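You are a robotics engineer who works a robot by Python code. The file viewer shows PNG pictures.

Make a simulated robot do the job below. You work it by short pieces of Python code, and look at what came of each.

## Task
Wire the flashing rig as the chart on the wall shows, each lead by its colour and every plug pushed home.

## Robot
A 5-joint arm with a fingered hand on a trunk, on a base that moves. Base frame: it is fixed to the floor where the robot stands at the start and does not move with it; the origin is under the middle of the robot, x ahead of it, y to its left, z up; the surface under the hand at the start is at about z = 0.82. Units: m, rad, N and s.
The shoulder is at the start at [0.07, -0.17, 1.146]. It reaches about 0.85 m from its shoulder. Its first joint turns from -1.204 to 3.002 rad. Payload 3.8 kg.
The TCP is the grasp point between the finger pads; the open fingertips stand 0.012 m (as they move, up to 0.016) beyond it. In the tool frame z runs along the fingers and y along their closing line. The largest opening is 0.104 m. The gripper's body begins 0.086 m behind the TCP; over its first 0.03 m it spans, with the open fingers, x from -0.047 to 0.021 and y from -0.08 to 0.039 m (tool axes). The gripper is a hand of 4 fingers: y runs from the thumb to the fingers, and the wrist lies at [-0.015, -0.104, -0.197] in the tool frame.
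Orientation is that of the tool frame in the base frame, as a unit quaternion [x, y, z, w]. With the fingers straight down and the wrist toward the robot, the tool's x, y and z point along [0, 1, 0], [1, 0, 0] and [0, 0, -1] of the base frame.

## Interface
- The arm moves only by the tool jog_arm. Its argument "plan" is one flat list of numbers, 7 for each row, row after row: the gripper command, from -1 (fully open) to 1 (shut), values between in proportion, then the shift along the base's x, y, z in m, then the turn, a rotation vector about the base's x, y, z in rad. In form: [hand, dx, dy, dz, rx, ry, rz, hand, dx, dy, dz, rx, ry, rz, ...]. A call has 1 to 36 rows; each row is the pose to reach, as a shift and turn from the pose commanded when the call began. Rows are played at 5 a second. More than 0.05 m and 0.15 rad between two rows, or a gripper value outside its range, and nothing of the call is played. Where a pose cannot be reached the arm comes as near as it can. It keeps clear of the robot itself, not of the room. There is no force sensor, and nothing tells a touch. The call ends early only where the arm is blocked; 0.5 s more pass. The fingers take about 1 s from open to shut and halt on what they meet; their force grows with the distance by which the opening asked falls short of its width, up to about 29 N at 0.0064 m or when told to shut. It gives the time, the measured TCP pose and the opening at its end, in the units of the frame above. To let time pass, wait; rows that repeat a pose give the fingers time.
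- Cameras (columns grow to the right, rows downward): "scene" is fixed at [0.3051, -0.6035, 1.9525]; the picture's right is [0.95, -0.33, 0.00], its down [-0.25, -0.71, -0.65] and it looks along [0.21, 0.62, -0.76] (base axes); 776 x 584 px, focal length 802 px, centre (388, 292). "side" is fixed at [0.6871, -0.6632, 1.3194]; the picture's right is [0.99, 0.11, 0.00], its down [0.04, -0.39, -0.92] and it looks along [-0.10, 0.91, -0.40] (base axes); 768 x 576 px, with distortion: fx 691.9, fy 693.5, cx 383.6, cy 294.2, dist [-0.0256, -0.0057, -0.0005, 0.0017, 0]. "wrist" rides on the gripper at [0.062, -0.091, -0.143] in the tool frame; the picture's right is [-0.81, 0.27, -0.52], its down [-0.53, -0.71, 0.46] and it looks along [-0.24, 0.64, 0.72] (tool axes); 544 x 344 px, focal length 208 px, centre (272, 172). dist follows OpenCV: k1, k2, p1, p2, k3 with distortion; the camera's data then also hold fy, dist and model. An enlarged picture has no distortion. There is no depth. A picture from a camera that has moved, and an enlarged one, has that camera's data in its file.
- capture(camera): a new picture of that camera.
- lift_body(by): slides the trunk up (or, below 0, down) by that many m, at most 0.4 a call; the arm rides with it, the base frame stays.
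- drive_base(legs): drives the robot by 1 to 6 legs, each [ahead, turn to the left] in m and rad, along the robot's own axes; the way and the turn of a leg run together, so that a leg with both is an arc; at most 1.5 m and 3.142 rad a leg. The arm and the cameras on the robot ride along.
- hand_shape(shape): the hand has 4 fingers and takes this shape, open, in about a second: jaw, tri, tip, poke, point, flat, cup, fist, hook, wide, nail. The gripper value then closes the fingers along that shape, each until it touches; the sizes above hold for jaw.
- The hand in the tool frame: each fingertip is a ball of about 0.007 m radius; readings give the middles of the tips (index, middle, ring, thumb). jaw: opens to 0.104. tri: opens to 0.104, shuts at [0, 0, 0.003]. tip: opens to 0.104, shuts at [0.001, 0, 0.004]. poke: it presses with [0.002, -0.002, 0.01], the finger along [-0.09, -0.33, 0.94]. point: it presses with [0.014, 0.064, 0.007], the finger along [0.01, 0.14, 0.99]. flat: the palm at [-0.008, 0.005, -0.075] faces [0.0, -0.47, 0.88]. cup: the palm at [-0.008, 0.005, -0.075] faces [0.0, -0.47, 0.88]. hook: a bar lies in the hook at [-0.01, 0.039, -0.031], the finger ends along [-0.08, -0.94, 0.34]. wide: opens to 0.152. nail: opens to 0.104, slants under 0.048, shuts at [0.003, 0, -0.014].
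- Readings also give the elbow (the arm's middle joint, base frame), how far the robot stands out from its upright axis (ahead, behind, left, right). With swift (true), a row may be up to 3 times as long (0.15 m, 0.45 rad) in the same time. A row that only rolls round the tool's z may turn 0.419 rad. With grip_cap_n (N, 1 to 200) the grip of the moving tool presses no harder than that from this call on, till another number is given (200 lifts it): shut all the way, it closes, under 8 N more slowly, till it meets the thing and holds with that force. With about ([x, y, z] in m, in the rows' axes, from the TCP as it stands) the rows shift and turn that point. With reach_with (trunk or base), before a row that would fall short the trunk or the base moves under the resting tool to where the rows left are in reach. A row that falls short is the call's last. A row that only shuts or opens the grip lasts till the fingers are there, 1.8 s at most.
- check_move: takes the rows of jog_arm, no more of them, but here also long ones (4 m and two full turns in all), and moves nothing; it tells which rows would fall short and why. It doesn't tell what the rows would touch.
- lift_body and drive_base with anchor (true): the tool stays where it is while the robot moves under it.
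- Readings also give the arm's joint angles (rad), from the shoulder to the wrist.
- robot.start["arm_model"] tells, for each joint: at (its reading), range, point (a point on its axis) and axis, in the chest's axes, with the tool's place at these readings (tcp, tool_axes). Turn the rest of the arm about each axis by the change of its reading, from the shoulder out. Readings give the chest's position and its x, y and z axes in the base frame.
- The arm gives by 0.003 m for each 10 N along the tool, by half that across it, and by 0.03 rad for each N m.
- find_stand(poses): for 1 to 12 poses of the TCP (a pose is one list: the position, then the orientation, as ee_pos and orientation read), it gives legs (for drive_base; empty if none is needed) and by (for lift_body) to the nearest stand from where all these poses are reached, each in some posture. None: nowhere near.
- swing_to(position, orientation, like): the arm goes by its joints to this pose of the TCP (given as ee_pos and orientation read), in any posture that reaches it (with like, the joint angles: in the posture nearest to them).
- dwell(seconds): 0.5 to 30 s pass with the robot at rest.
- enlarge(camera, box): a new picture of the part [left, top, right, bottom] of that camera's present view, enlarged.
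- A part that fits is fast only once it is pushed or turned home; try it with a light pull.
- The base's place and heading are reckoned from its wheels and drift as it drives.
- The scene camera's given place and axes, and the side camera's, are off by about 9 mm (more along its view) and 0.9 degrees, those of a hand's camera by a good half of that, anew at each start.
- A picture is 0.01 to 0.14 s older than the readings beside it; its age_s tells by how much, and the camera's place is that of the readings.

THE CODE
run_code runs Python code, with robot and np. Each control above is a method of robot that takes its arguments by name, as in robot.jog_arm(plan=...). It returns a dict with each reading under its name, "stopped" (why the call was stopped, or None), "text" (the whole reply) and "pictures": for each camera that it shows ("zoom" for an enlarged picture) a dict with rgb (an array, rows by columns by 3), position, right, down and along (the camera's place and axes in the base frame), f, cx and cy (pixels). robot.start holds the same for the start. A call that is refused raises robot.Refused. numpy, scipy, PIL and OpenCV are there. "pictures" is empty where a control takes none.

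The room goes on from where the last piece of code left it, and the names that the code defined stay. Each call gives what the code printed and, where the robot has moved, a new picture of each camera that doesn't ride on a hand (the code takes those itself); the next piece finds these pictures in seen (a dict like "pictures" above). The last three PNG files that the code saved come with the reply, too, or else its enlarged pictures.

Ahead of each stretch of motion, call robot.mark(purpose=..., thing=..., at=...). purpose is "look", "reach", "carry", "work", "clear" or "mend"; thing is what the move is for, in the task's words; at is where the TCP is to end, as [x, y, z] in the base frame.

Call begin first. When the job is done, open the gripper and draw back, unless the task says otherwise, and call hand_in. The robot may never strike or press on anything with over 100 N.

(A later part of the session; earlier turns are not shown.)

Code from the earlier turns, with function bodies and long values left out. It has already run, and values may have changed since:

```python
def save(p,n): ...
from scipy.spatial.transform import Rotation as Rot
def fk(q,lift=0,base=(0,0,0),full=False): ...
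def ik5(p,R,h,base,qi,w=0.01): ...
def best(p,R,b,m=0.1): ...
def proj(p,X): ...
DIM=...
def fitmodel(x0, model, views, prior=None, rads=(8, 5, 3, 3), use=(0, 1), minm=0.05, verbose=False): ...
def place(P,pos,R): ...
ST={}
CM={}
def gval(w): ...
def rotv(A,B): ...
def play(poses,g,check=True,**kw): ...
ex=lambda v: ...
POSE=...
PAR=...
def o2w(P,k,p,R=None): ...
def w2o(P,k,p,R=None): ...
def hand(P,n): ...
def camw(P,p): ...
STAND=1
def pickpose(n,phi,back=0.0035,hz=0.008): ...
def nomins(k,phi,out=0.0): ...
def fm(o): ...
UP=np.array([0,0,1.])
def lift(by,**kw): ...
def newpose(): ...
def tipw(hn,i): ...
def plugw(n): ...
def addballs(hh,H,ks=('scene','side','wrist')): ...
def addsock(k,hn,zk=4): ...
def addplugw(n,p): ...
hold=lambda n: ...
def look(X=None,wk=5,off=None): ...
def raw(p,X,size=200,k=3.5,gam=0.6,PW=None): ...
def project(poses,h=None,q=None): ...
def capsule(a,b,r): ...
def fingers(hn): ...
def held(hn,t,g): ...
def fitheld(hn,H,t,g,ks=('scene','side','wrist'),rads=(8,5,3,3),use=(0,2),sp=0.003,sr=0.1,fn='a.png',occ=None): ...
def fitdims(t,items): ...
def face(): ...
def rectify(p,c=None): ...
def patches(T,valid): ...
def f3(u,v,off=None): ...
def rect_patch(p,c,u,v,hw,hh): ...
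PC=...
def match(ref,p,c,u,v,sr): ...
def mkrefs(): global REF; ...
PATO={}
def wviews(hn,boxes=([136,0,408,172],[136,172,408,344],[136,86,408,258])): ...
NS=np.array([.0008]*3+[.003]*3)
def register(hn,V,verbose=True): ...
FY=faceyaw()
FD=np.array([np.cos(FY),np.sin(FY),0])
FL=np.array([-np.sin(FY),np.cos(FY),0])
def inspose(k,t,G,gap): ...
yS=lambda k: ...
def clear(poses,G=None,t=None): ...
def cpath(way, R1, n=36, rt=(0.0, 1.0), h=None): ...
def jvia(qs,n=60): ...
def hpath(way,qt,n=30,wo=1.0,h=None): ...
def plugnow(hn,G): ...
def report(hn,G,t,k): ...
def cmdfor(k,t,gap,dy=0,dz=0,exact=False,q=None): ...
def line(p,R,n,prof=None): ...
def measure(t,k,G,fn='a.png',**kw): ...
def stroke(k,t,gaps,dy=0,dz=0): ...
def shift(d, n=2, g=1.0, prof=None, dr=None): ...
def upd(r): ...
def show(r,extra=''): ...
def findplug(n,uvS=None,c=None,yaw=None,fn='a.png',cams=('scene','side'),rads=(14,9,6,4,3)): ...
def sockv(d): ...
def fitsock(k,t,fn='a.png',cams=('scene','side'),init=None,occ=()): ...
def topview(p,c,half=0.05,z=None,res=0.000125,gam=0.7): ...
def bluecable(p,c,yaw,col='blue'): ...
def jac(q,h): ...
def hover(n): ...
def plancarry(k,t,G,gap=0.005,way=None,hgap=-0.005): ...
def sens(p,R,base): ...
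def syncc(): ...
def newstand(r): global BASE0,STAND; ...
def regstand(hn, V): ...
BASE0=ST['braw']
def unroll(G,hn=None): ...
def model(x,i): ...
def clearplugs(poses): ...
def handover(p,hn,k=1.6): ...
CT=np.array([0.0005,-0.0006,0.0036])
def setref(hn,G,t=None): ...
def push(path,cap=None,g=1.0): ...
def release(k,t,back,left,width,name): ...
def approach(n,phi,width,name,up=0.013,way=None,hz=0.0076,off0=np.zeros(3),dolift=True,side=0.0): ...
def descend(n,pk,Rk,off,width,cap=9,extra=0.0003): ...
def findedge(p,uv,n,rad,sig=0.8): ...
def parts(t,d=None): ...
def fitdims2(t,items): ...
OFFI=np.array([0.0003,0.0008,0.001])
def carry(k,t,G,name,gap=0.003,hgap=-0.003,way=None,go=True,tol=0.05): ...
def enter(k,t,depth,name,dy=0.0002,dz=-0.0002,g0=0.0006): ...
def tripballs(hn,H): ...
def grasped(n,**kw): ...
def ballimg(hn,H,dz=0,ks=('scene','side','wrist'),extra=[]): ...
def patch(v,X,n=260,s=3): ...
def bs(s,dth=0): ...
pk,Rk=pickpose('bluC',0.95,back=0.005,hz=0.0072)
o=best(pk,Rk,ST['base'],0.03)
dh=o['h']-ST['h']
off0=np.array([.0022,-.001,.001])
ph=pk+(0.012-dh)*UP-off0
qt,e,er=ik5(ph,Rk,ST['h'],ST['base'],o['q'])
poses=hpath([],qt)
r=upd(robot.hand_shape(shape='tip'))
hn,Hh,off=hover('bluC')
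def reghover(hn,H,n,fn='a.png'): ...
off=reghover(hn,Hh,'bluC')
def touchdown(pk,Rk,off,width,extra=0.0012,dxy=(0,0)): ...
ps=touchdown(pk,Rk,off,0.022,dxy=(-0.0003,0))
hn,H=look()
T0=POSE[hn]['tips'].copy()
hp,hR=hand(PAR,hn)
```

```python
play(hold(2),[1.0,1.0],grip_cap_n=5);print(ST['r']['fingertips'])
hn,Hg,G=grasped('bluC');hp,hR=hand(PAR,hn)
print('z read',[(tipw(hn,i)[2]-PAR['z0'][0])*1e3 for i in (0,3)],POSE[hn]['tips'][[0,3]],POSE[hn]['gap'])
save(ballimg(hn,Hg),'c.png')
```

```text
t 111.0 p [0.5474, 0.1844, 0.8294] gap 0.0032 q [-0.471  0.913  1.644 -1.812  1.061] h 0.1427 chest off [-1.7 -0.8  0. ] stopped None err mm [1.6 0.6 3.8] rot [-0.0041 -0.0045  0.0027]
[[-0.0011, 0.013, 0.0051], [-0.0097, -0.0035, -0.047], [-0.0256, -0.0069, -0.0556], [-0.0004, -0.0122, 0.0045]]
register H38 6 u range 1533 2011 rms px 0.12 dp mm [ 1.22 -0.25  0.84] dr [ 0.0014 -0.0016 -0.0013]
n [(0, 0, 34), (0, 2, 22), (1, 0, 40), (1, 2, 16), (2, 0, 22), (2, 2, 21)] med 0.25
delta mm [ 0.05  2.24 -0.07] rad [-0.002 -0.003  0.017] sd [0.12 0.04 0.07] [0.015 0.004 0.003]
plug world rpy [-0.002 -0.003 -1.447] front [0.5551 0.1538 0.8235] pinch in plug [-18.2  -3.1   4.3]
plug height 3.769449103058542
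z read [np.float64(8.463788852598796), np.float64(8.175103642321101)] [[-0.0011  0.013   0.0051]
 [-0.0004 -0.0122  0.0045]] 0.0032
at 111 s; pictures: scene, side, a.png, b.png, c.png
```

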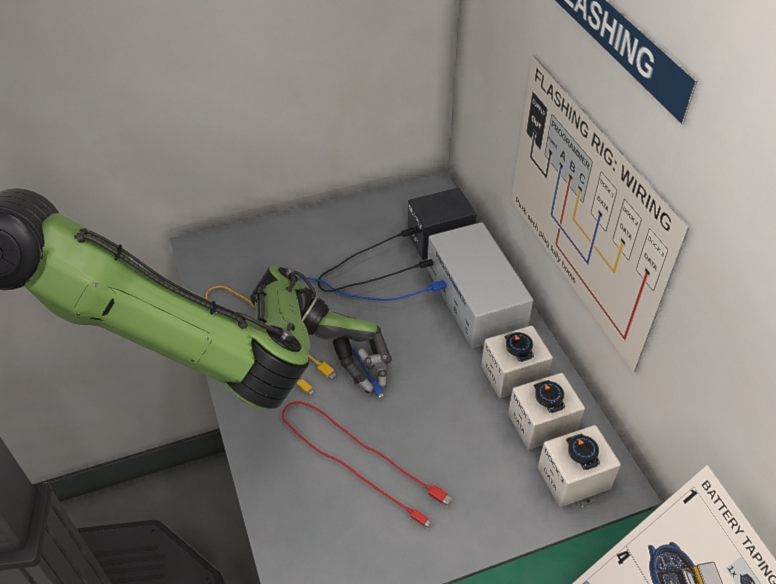

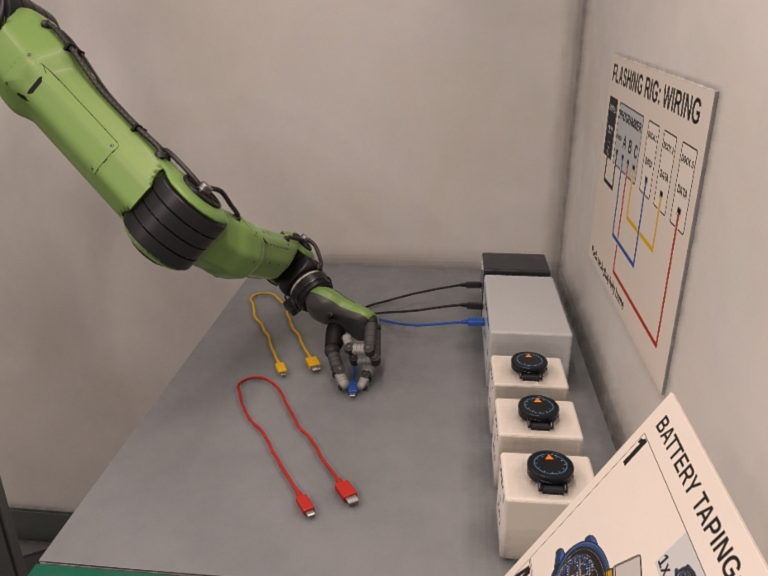

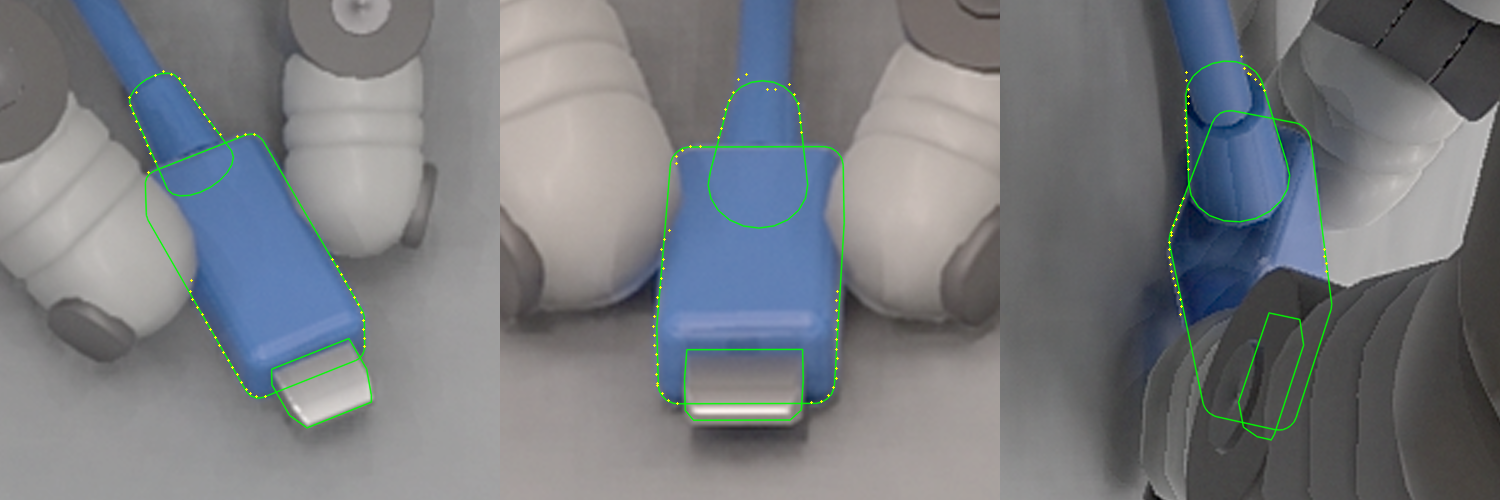

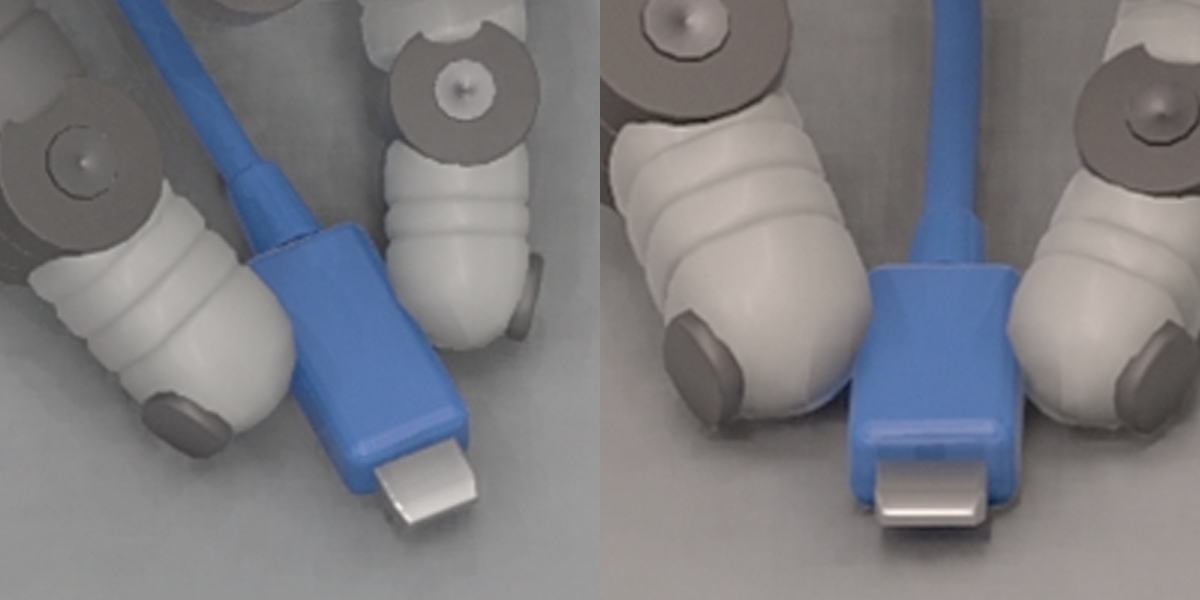

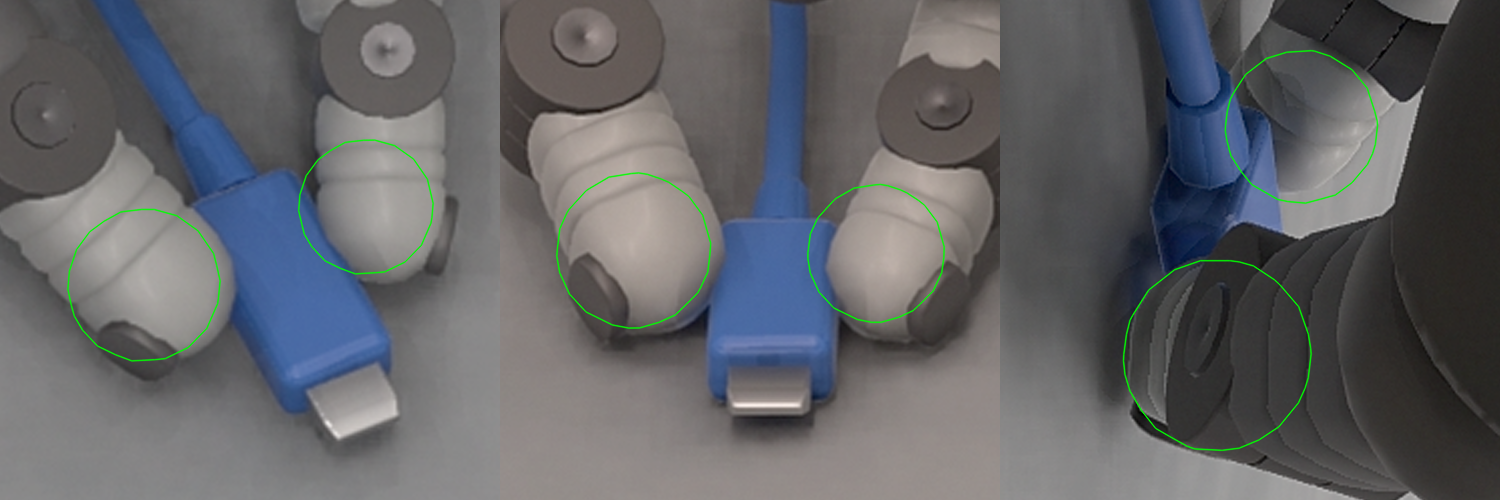

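```python
robot.mark(purpose="carry",thing="narrow blue plug",at=[float(x) for x in (CM['p']+np.array([.0,0,.014]))])
play(project([(CM['p']+np.array(d),CM['R']) for d in ([0,0,.003],[0,0,.009],[.0,0,.014])]),1.0)
hn,H=look();H['V']=wviews(hn);register(hn,H['V']);G1=fitheld(hn,H,'C',G,use=(0,2),sp=.0015,sr=.08,rads=(12,8,5,3,3))
print(POSE[hn]['tips'][[0,3]],POSE[hn]['gap']);hp,hR=hand(PAR,hn)
save(np.hstack([raw(H[k],hp+hR@CT,200,3) for k in('scene','side')]),'b.png')
```

```text
Traceback (most recent call last):
  File "code37", line 5, in project
    q,e,er=ik5(p,R,h,ST['base'],q);assert np.abs(e).max()<5e-4,(e,q)
           ~~~^^^^^^^^^^^^^^^^^^^^
  File "code13", line 5, in ik5
    r=least_squares(f,np.clip(qi,RG[:,0]+1e-6,RG[:,1]-1e-6),bounds=(RG[:,0],RG[:,1]),xtol=1e-12,ftol=1e-12,gtol=1e-14)
  File "code13", line 4, in f
    a,b=fk(x,h,base); return np.r_[a-p,w*Rot.from_matrix(b@R.T).as_rotvec()]
        ~~^^^^^^^^^^
  File "code6", line 13, in fk
    p=B@(R@T0+t)+o;RR=B@R@R0
         ~^~~
ValueError: matmul: Input operand 1 has a mismatch in its core dimension 0, with gufunc signature (n?,k),(k,m?)->(n?,m?) (size 4 is different from 3)
at 111 s; pictures: none, as the robot has not moved
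```

```python
T0=np.array(robot.start['arm_model']['tcp'])
e_=fk(ST['q'],ST['h'],ST['base'])[0]-ST['p'];print(e_*1e3);assert np.abs(e_).max()<0.004
robot.mark(purpose="carry",thing="narrow blue plug",at=[float(x) for x in (CM['p']+np.array([.0,0,.014]))])
play(project([(CM['p']+np.array(d),CM['R']) for d in ([0,0,.003],[0,0,.009],[.0,0,.014])]),1.0)
hn,H=look();H['V']=wviews(hn);register(hn,H['V']);G1=fitheld(hn,H,'C',G,use=(0,2),sp=.0015,sr=.08,rads=(12,8,5,3,3))
print(POSE[hn]['tips'][[0,3]],POSE[hn]['gap']);hp,hR=hand(PAR,hn)
save(np.hstack([raw(H[k],hp+hR@CT,200,3) for k in('scene','side')]),'b.png')
```

```text
[2.7287 1.1983 0.3833]
t 112.3 p [0.5468, 0.1839, 0.8414] gap 0.0067 q [-0.487  0.93   1.679 -1.852  1.07 ] h 0.1427 chest off [-1.3 -1.  -0.1] stopped None err mm [1.  0.1 1.8] rot [-0.0013 -0.0044 -0.003 ]
register H39 6 u range 1533 2011 rms px 0.12 dp mm [ 1.03 -0.7   0.16] dr [ 0.001  -0.0002 -0.0023]
n [(0, 0, 33), (0, 2, 19), (1, 0, 33), (1, 2, 14), (2, 0, 24), (2, 2, 16)] med 0.44
delta mm [-0.77 -1.4  -0.12] rad [-0.02   0.008  0.012] sd [0.13 0.04 0.06] [0.014 0.005 0.003]
plug world rpy [-0.005 -0.014 -1.436] front [0.553  0.1534 0.835 ] pinch in plug [-17.5  -1.7   4.3]
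[[ 0.0012  0.0124  0.0049]
 [-0.0005 -0.0116  0.0028]] 0.0067
at 112 s; pictures: scene, side, a.png, b.png
```

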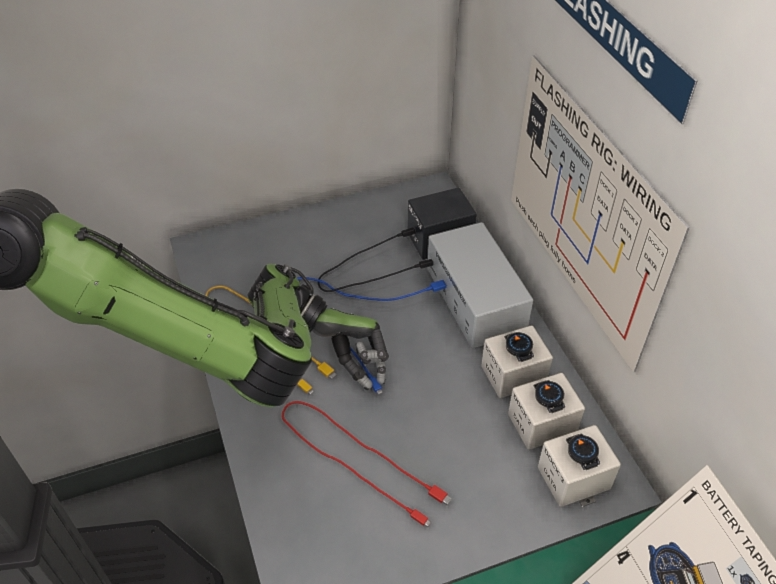

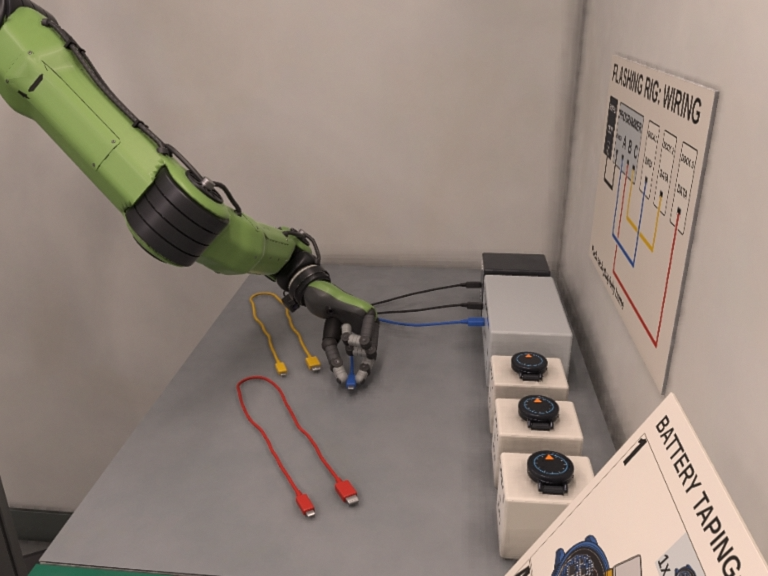

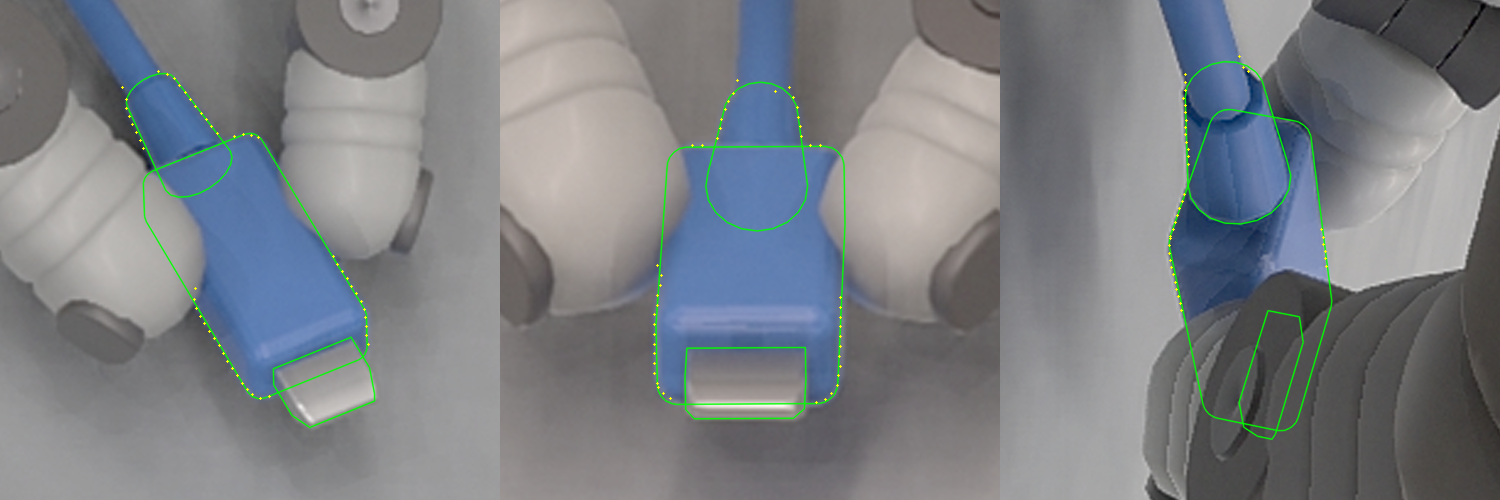

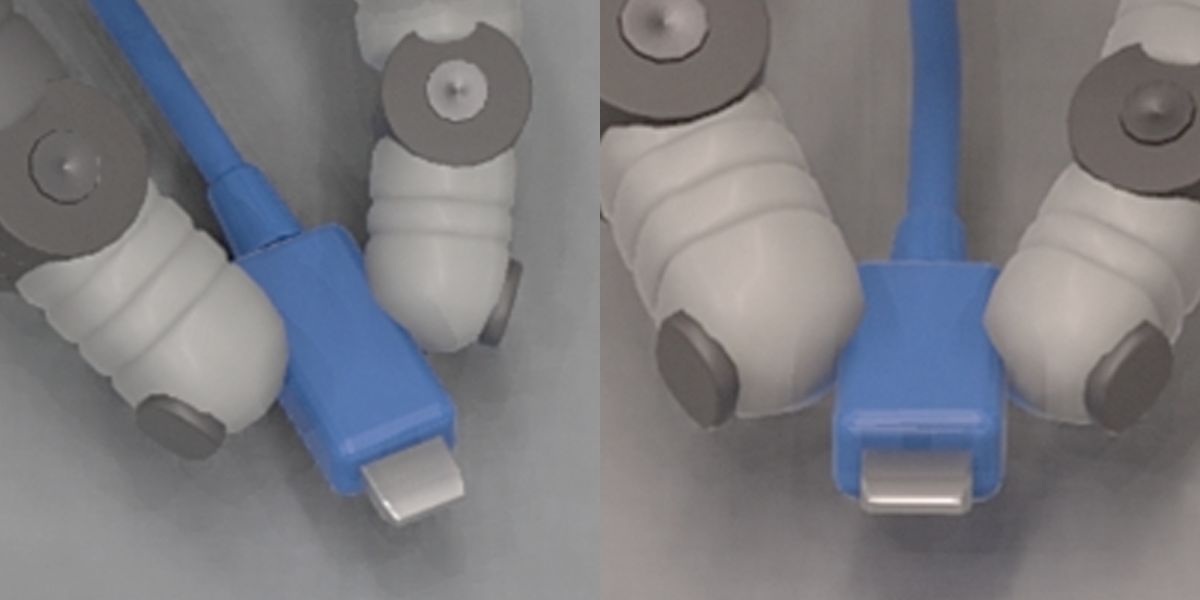

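```python
G=G1
for s in (-0.11,-0.12,-0.13,-0.14,-0.15):
    pm,Rm=inspose('D1','C',G,-0.003);p2,R2=inspose('D1','C',G,-0.018)
    o=best(p2,R2,bs(s),0.03)
    print(s,sens(pm,Rm,bs(s)),fm(best(pm,Rm,bs(s),0.03)),fm(o) if o else None)
print(PAR['st2'],FY)
```

```text
-0.11 (np.float64(0.258), array([-1.02,  0.27]), array([-0.159,  0.074, -0.12 ]), 'rad/10mm 0.048') ([-0.01, 0.86, 0.1, 0.74, -0.14], 0.258) ([-0.05, 0.89, 0.17, 0.7, -0.09], 0.242)
-0.12 (np.float64(0.258), array([-1.07,  0.23]), array([-0.146,  0.053, -0.128]), 'rad/10mm 0.053') ([-0.01, 0.86, 0.13, 0.7, -0.14], 0.258) ([-0.05, 0.9, 0.2, 0.66, -0.09], 0.241)
-0.13 (np.float64(0.258), array([-1.12,  0.19]), array([-0.132,  0.029, -0.137]), 'rad/10mm 0.058') ([-0.01, 0.86, 0.17, 0.67, -0.14], 0.258) ([-0.06, 0.9, 0.24, 0.62, -0.09], 0.24)
-0.14 (np.float64(0.257), array([-1.17,  0.14]), array([-0.117,  0.003, -0.147]), 'rad/10mm 0.062') ([-0.01, 0.86, 0.21, 0.63, -0.14], 0.257) ([-0.06, 0.9, 0.28, 0.58, -0.08], 0.238)
-0.15 (np.float64(0.255), array([-1.24,  0.09]), array([-0.1  , -0.028, -0.159]), 'rad/10mm 0.065') ([-0.02, 0.86, 0.24, 0.59, -0.14], 0.255) ([-0.07, 0.91, 0.33, 0.55, -0.08], 0.235)
[ 0.0006 -0.0117 -0.0253] 0.024963370311734092
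at 112 s; pictures: none, as the robot has not moved
```

```python
s_=-0.16
pm,Rm=inspose('D1','C',G,-0.003);o=best(pm-OFFI,Rm,bs(s_),0.03);print(fm(o),sens(pm,Rm,bs(s_)))
robot.mark(purpose='carry',thing='narrow blue plug',at=inspose('D1','C',G,0.004)[0].tolist())
lift(o['h']-ST['h'])
def drive(legs):
    global BASE0
    r=robot.drive_base(legs=legs);print(r['stopped'],r['robot x, y, heading'],r['t']);newstand(r);BASE0=ST['braw'];ST['base']=BASE0;syncc();return r
r=drive([[s_,0]])
hn,H=look();H['V']=wviews(hn);regstand(hn,H['V'])
G1=fitheld(hn,H,'C',G,use=(0,2),sp=.0015,sr=.08,rads=(12,8,5,3,3));print(POSE[hn]['tips'][[0,3]],POSE[hn]['gap'])
save(np.vstack([v['rgb'] for v in H['V']]),'b.png')
```

```text
([-0.02, 0.86, 0.28, 0.56, -0.13], 0.252) (np.float64(0.252), array([-1.31,  0.04]), array([-0.08 , -0.062, -0.173]), 'rad/10mm 0.066')
t 114.1 p [0.5472, 0.1833, 0.951] gap 0.0067 q [-0.487  0.934  1.682 -1.859  1.068] h 0.2497 chest off [-0.8 -0.7  0. ] stopped None err mm [ 1.4 -0.5  2.3] rot [-0.0032 -0.0052 -0.0011]
None [-0.0901, 0.0036, 1.381] 116.3
cmd - reading mm [-0.  -0.7  0.6]
stand [ 0.0038 -0.0174 -0.0248] change [ 0.0032 -0.0057  0.0005] n 32 rms 0.05 [ 0.0001 -0.0001  0.0009  0.0027 -0.0025 -0.0002]
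n [(0, 0, 42), (0, 2, 25), (1, 0, 36), (1, 2, 13), (2, 0, 20), (2, 2, 22)] med 0.6
delta mm [-1.04 -0.37  0.44] rad [ 0.077 -0.084 -0.042] sd [0.12 0.05 0.08] [0.02  0.006 0.004]
plug world rpy [ 0.081 -0.1   -1.477] front [ 0.5203 -0.0027  0.9461] pinch in plug [-16.1  -1.2   4.3]
[[ 0.0012  0.0124  0.0049]
 [ 0.0014 -0.0128  0.0028]] 0.0064
at 117 s; pictures: scene, side, a.png, b.png
```

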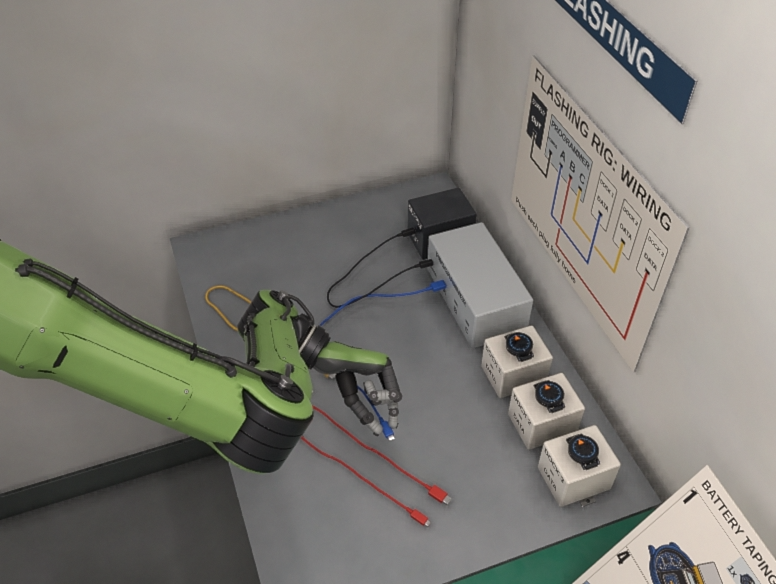

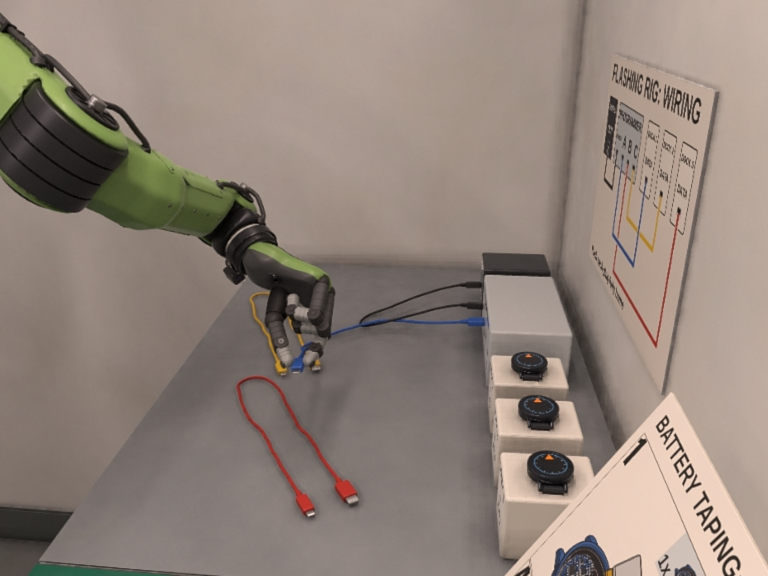

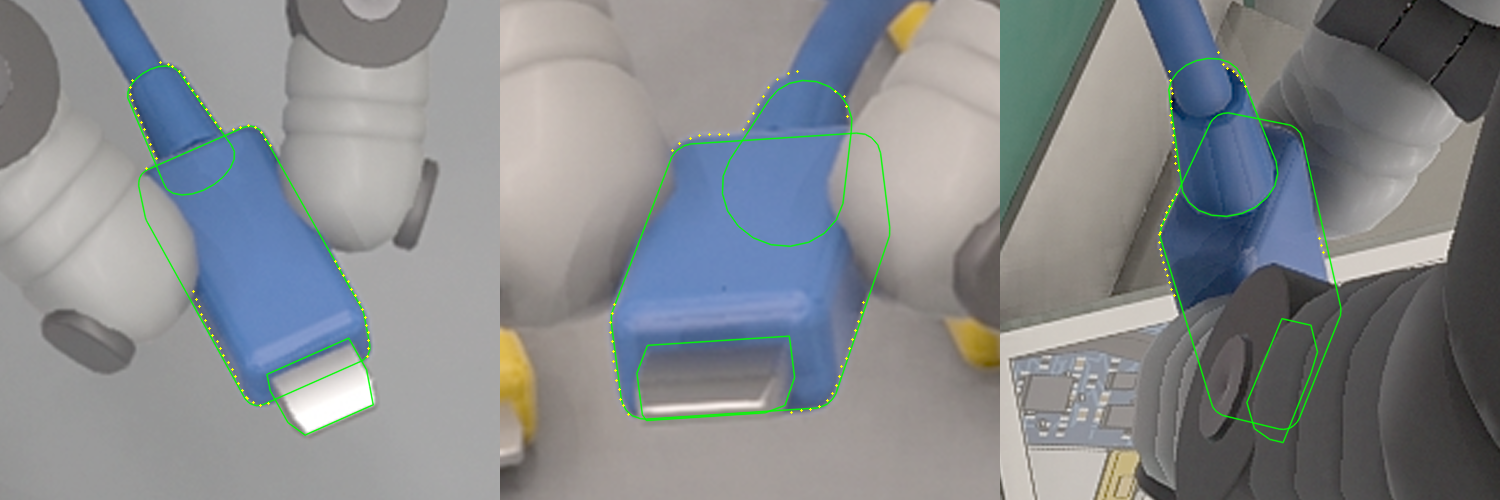

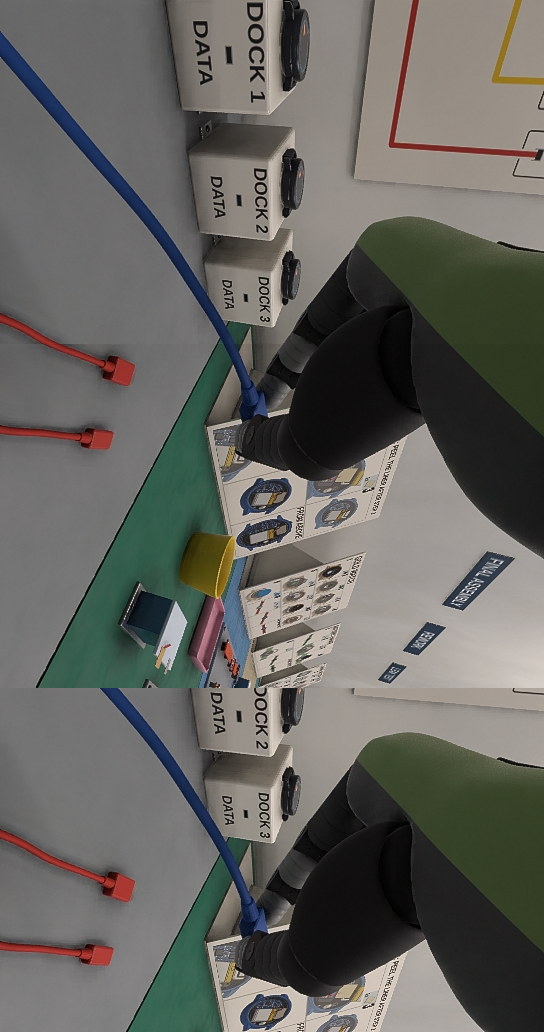

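```python
G=G1
# blend roll towards level (weakly observed)
rp=Rot.from_matrix(plugnow(hn,G)[1]).as_euler('xyz');print(rp)
Gc=(G[0],G[1]@ex(np.array([-0.04,0,0])))
poses=carry('D1','C',Gc,'narrow blue plug',gap=0.005,go=False)
print(np.array([o2w(PAR,STAND,p) for p,R in poses]).round(3))
```

```text
[ 0.081  -0.0999 -1.4771]
([-0.28, 0.98, 0.63, 0.38, 0.09], 0.227) dh -0.024545079992433244 (np.float64(0.227), array([-1.71, -0.37]), array([ 0.1  , -0.328, -0.213]), 'rad/10mm 0.042')
residual without trunk move [ 0.0032 -0.0483 -0.047 ]
16 er [-0.0112  0.0266  0.0161] step 0.2128132920208291 ((np.float64(0.0055), 15, 21, 2), (np.float64(0.0648), 15, 21)) (0.1614, 15, 7, 'A')
max tilt [0.2627 0.1321]
[[0.523 0.019 0.949]
 [0.534 0.025 0.946]
 [0.55  0.033 0.941]
 [0.565 0.042 0.936]
 [0.581 0.05  0.932]
 [0.596 0.058 0.927]
 [0.61  0.066 0.923]
 [0.625 0.073 0.919]
 [0.638 0.08  0.915]
 [0.65  0.086 0.912]
 [0.66  0.091 0.909]
 [0.668 0.095 0.906]
 [0.676 0.099 0.904]
 [0.689 0.105 0.901]
 [0.703 0.112 0.897]
 [0.71  0.116 0.895]]
at 117 s; pictures: none, as the robot has not moved
```

```python
lift(-0.0245)
carry('D1','C',Gc,'narrow blue plug',gap=0.005)
hn,H,G=measure('C','D1',Gc,sp=.0015,sr=.08,rads=(12,8,5,3,3));print(POSE[hn]['tips'][[0,3]],POSE[hn]['gap'])
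hp,hR=hand(PAR,hn);save(np.hstack([raw(H[k],PAR['XD1']-0.012*FD,240,3) for k in('scene','side')]),'b.png')
```

```text
t 117.6 p [0.516, 0.0325, 0.9274] gap 0.007 q [-0.483  0.932  1.682 -1.857  1.066] h 0.2258 chest off [-1.  -1.6  0.1] stopped None err mm [-0.5  2.   1.1] rot [ 0.0041  0.0047 -0.0006]
([-0.28, 0.98, 0.63, 0.38, 0.09], 0.227) dh 0.001054920007566823 (np.float64(0.227), array([-1.71, -0.37]), array([ 0.1  , -0.328, -0.213]), 'rad/10mm 0.042')
residual without trunk move [-0.0008  0.0021  0.0014]
16 er [-0.0123  0.0287  0.0172] step 0.21574197965651842 ((np.float64(0.0055), 15, 21, 2), (np.float64(0.0402), 15, 21)) (0.1557, 15, 7, 'A')
max tilt [0.2633 0.1324]
t 121.3 p [0.7048, 0.1334, 0.8708] gap 0.0071 q [-0.347  1.     0.716  0.339  0.141] h 0.2258 chest off [-0.6 -1.4  0. ] stopped None err mm [-1.8 -1.7  0.3] rot [ 0.0001  0.0024 -0.0023]
[[0.0012, 0.0124, 0.0049], [-0.008, -0.0038, -0.0529], [-0.0257, -0.0058, -0.0618], [0.0003, -0.0119, 0.0021]]
few matches 1
n [(0, 0, 22), (0, 2, 0), (1, 0, 27), (2, 0, 13), (2, 2, 21)] med 0.51
delta mm [-0.32  2.69  0.6 ] rad [-0.029 -0.012  0.12 ] sd [0.15 0.18 0.15] [0.023 0.006 0.008]
plug world rpy [-0.036  0.023  0.16 ] front [0.726  0.1194 0.864 ] pinch in plug [-16.3  -3.7   3.6]
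>> tip along -7.86 left 2.80 up -0.77 | front along -14.30 left 1.92 up -0.62 | rpy [-0.036  0.023  0.135]
hand-cmd mm [-1.8 -1.7  0.3] [ 0.0001  0.0024 -0.0023]
[[ 0.0012  0.0124  0.0049]
 [ 0.0003 -0.0119  0.0021]] 0.0071
at 121 s; pictures: scene, side, a.png, b.png
```

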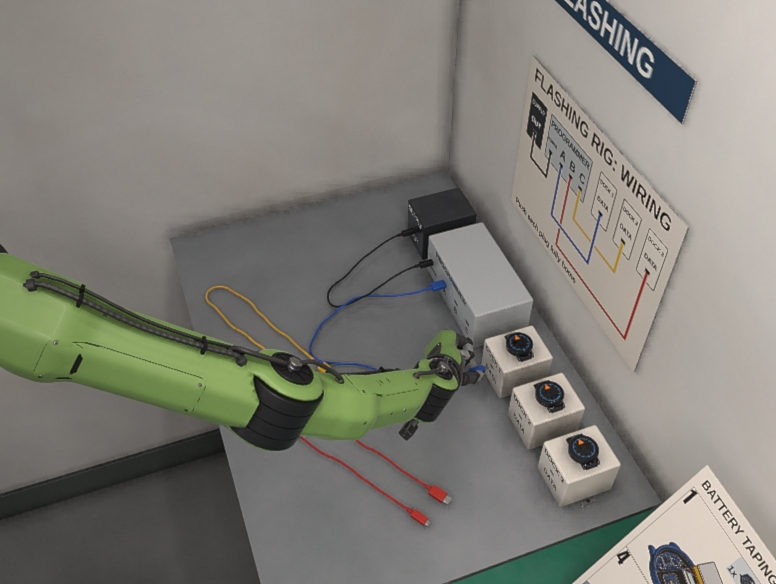

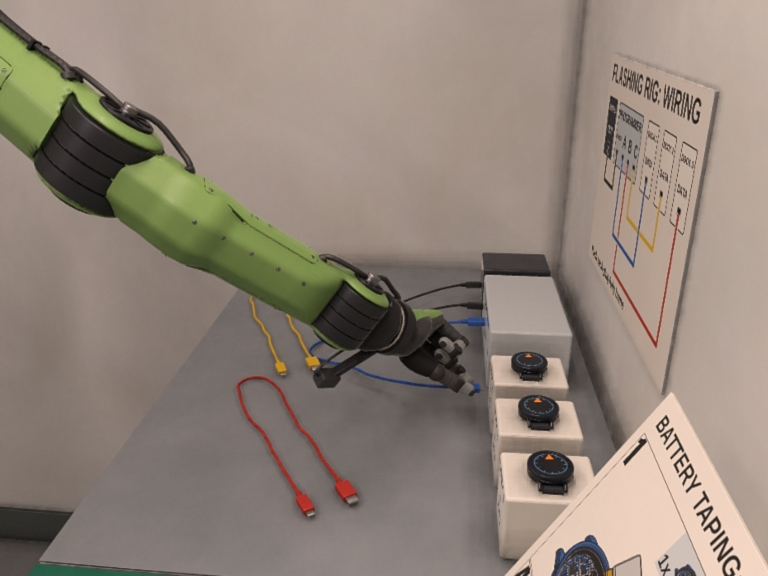

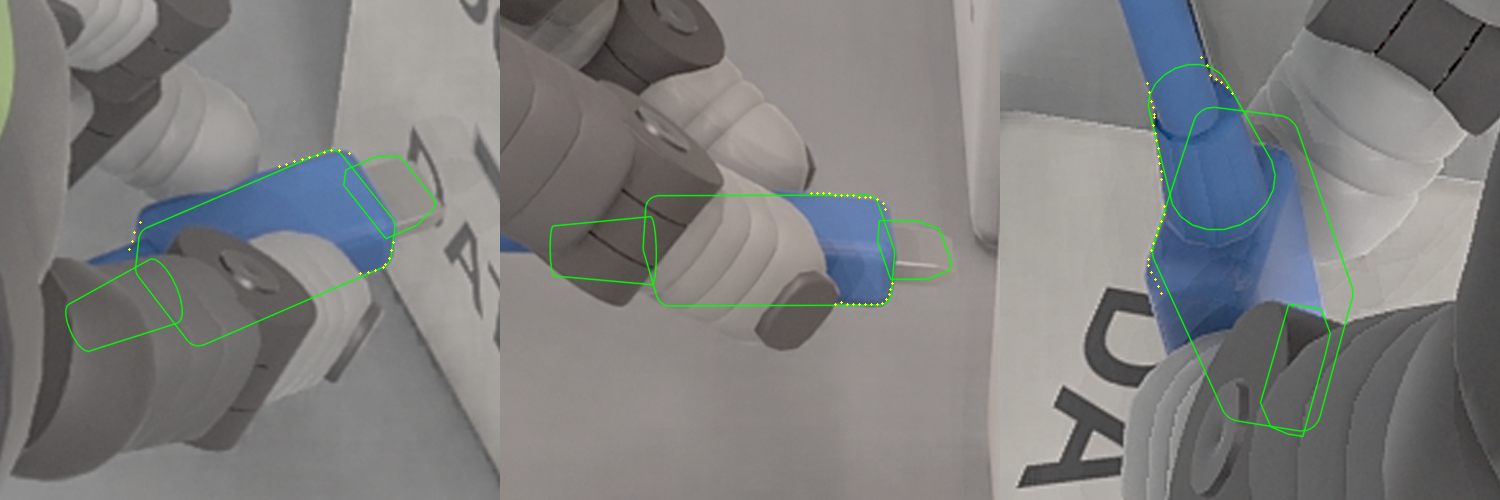

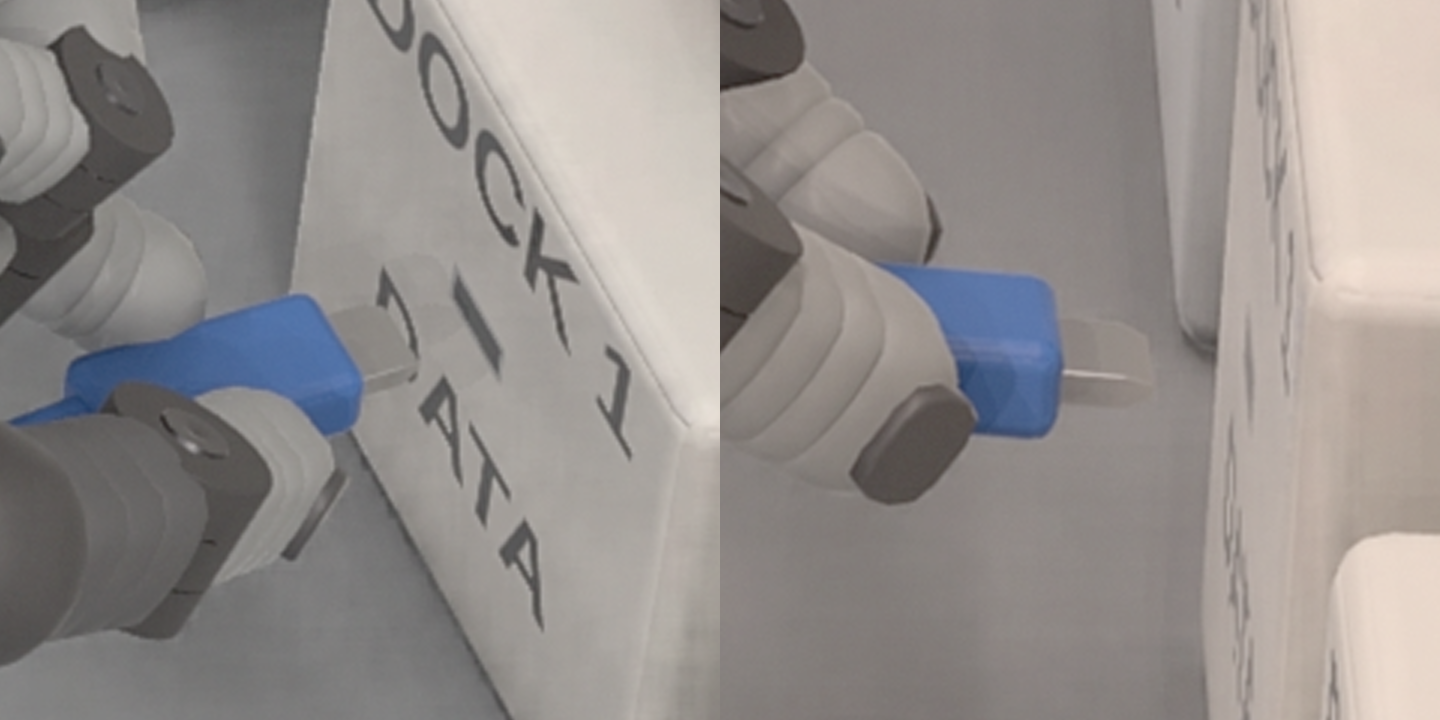

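```python
print(len(PC),sorted(set(u for u,v in PC)))
save(np.vstack([v['rgb'] for v in H['V']]),'b.png')
for p in H['V']:
    c=camw(PAR,p)
    for u,v in PC:
        m=match(REF[(u,v)],p,c,u,v,70)
        if m is not None: print(u,v,np.round(m,2))
```

```text
42 [175, 262, 285, 345, 395, 425, 505, 870, 950, 1035, 1085, 1197, 1309, 1341, 1421, 1533, 1645, 1676, 1757, 1869, 2011, 2541, 2601, 2641, 2681, 2741, 2761, 2841, 3244, 3304, 3344, 3384, 3444, 3464, 3544, 3946, 4006, 4046, 4086, 4146, 4166, 4246]
175 102 [27.19 -3.11  0.82]
285 102 [27.4  -2.41  0.88]
395 102 [-45.32  -2.87   0.8 ]
505 102 [28.37 -2.52  0.86]
262 464 [29.78 -2.32  0.52]
345 464 [32.43 -0.84  0.56]
425 464 [29.9  19.45  0.6 ]
870 464 [27.58 -1.74  0.58]
950 464 [-34.64  -4.89   0.59]
1035 464 [30.03 -2.58  0.47]
1341 464 [27.92 -1.6   0.91]
1676 464 [27.75 -1.41  0.97]
2011 464 [27.55 -0.94  0.98]
1085 102 [28.71 -1.86  0.84]
1197 102 [-56.53  -0.74   0.54]
1309 102 [18.71 -0.04  0.24]
1421 102 [ 37.23 -32.51   0.28]
1533 102 [-52.79 -16.56   0.28]
1645 102 [ 8.73 40.11  0.4 ]
1757 102 [-23.87  45.86   0.34]
1869 102 [-59.98  40.64   0.35]
2541 197 [33.27 19.6   0.35]
2641 197 [-53.52  20.01   0.23]
2741 197 [28.98  0.04  0.48]
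2841 197 [28.54  0.22  0.97]
2601 460 [27.49  0.86  0.48]
2681 460 [27.81  0.67  0.71]
2761 460 [27.85  0.17  0.97]
at 121 s; pictures: b.png
```

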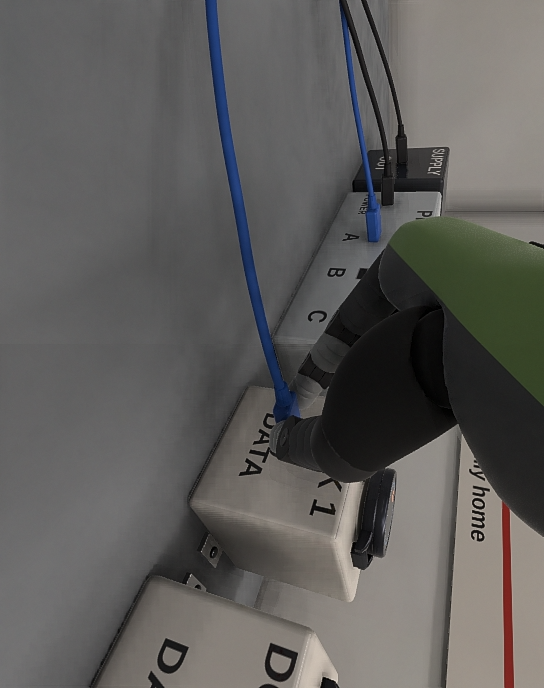

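```python
regstand(hn,H['V']);register(hn,H['V'])
G=fitheld(hn,H,'C',Gc,use=(0,2),sp=.0015,sr=.08,rads=(12,8,5,3,3));report(hn,G,'C','D1');setref(hn,G)
hp,hR=w2o(PAR,STAND,*hand(PAR,hn));print('hand-cmd mm',((hp-CM['p'])*1e3).round(1),rotv(hR,CM['R']).round(4))
def sockoutline(k,t):
    w,h=DIM[t]['nw']/2,DIM[t]['nh']/2
    return np.array([PAR['X'+k]+a*w*FL+b*h*UP for a,b in ((1,1),(1,-1),(-1,-1),(-1,1))])
save(np.hstack([raw(H[k],PAR['XD1']-0.008*FD,160,4.5,PW=[sockoutline('D1','C')]+place(parts('C'),*plugnow(hn,G))[:2]) for k in('scene','side')]),'b.png')
```

```text
stand [ 0.0038 -0.0133 -0.0243] change [0.     0.0042 0.0005] n 5 rms 0.04 [-0.      0.0001 -0.     -0.0012 -0.0001 -0.0001]
register H41 6 u range 285 2841 rms px 0.04 dp mm [-0.02  0.07 -0.04] dr [-0.0011  0.     -0.0003]
n [(0, 0, 24), (1, 0, 29), (2, 0, 19), (2, 2, 20)] med 0.31
delta mm [-0.01 -0.55  0.61] rad [-0.037  0.016  0.014] sd [0.11 0.14 0.11] [0.016 0.006 0.008]
plug world rpy [-0.048  0.048  0.053] front [0.7265 0.1192 0.8636] pinch in plug [-16.2  -0.9   3.6]
>> tip along -7.34 left 1.86 up -1.25 | front along -13.83 left 1.68 up -0.94 | rpy [-0.048  0.048  0.028]
hand-cmd mm [-1.8 -1.7  0.2] [-0.001   0.0024 -0.0025]
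at 121 s; pictures: a.png, b.png
```

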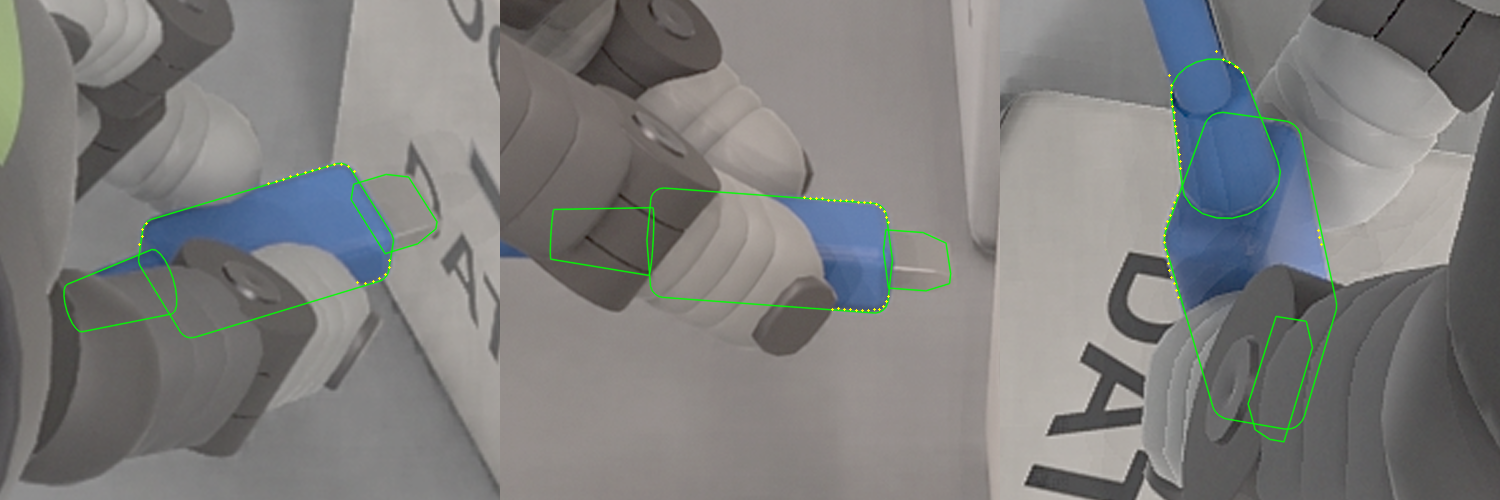

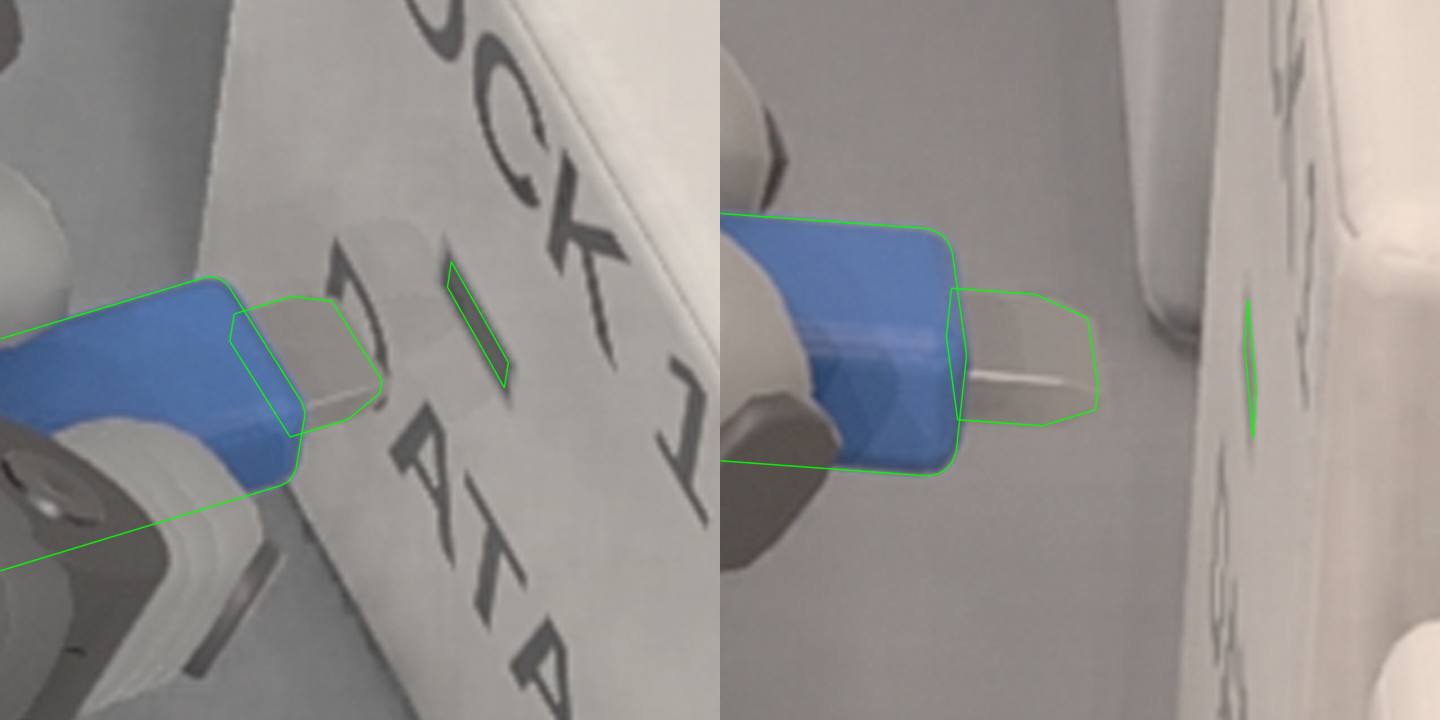

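```python
for g_ in (0.0006,-0.003,-0.0065,-0.012):
    p_,R_=cmdfor('D1','C',g_);pe,Re=cmdfor('D1','C',g_,exact=True);o=best(pe,Re,ST['base'],0.03)
    print(g_,cmdfor.er.round(3),fm(o),ST['h'])
```

```text
0.0006 [-0.01   0.032  0.025] ([-0.19, 0.93, 0.5, 0.47, 0.02], 0.24) 0.2258
-0.003 [-0.005  0.018  0.016] ([-0.2, 0.94, 0.51, 0.46, 0.04], 0.234) 0.2258
-0.0065 [-0.001  0.005  0.005] ([-0.21, 0.95, 0.52, 0.46, 0.05], 0.228) 0.2258
-0.012 [ 0.002 -0.015 -0.014] ([-0.22, 0.97, 0.54, 0.45, 0.08], 0.219) 0.2258
at 121 s; pictures: none, as the robot has not moved
```

```python
robot.mark(purpose='work',thing='narrow blue plug into DOCK 1',at=cmdfor('D1','C',-DIM['C']['nl'],exact=True)[0].tolist())
pa,Ra=cmdfor('D1','C',0.001,0.0001,0.0);print(((pa-CM['p'])*1e3).round(1),rotv(Ra,CM['R']).round(3))
play(project(line(pa,Ra,3,[0.4,0.82,1.0]))[:2]+[(pa,Ra)],1.0)
def meas(t,k,G,**kw):
    hn,H,G=measure(t,k,G,sp=kw.pop('sp',.001),sr=kw.pop('sr',.06),rads=kw.pop('rads',(10,7,5,3,3)),**kw);print(POSE[hn]['tips'][[0,3]].tolist(),POSE[hn]['gap'])
    save(np.hstack([raw(H[c],PAR['X'+k]-0.008*FD,200,3.5,PW=[sockoutline(k,t)]) for c in('scene','side')]),'b.png');return hn,H,G
hn,H,G=meas('C','D1',G)
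```

```text
[ 6.4 -1.7  1. ] [ 0.041 -0.011 -0.003]
t 122.4 p [0.7109, 0.1329, 0.8721] gap 0.0071 q [-0.286  0.981  0.616  0.426  0.115] h 0.2258 chest off [-0.9 -1.5  0.1] stopped None err mm [-2.1 -0.6  0.6] rot [ 0.0008  0.0026 -0.0021]
register H42 8 u range 1085 2841 rms px 0.06 dp mm [ 0.28 -1.05  0.02] dr [ 0.0004 -0.0007  0.0004]
n [(0, 0, 26), (0, 2, 5), (1, 0, 30), (2, 0, 20), (2, 2, 20)] med 0.27
delta mm [ 0.04 -0.19 -0.2 ] rad [-0.013  0.013 -0.012] sd [0.11 0.14 0.1 ] [0.013 0.006 0.008]
plug world rpy [-0.02   0.046  0.04 ] front [0.733  0.1173 0.8649] pinch in plug [-16.3  -0.8   3.7]
>> tip along -0.89 left -0.24 up 0.03 | front along -7.38 left -0.34 up 0.33 | rpy [-0.02   0.046  0.015]
hand-cmd mm [-1.8 -1.6  0.6] [ 0.0012  0.0019 -0.0018]
[[0.0012, 0.0124, 0.0049], [0.0003, -0.0119, 0.0021]] 0.0071
at 122 s; pictures: scene, side, a.png, b.png
```

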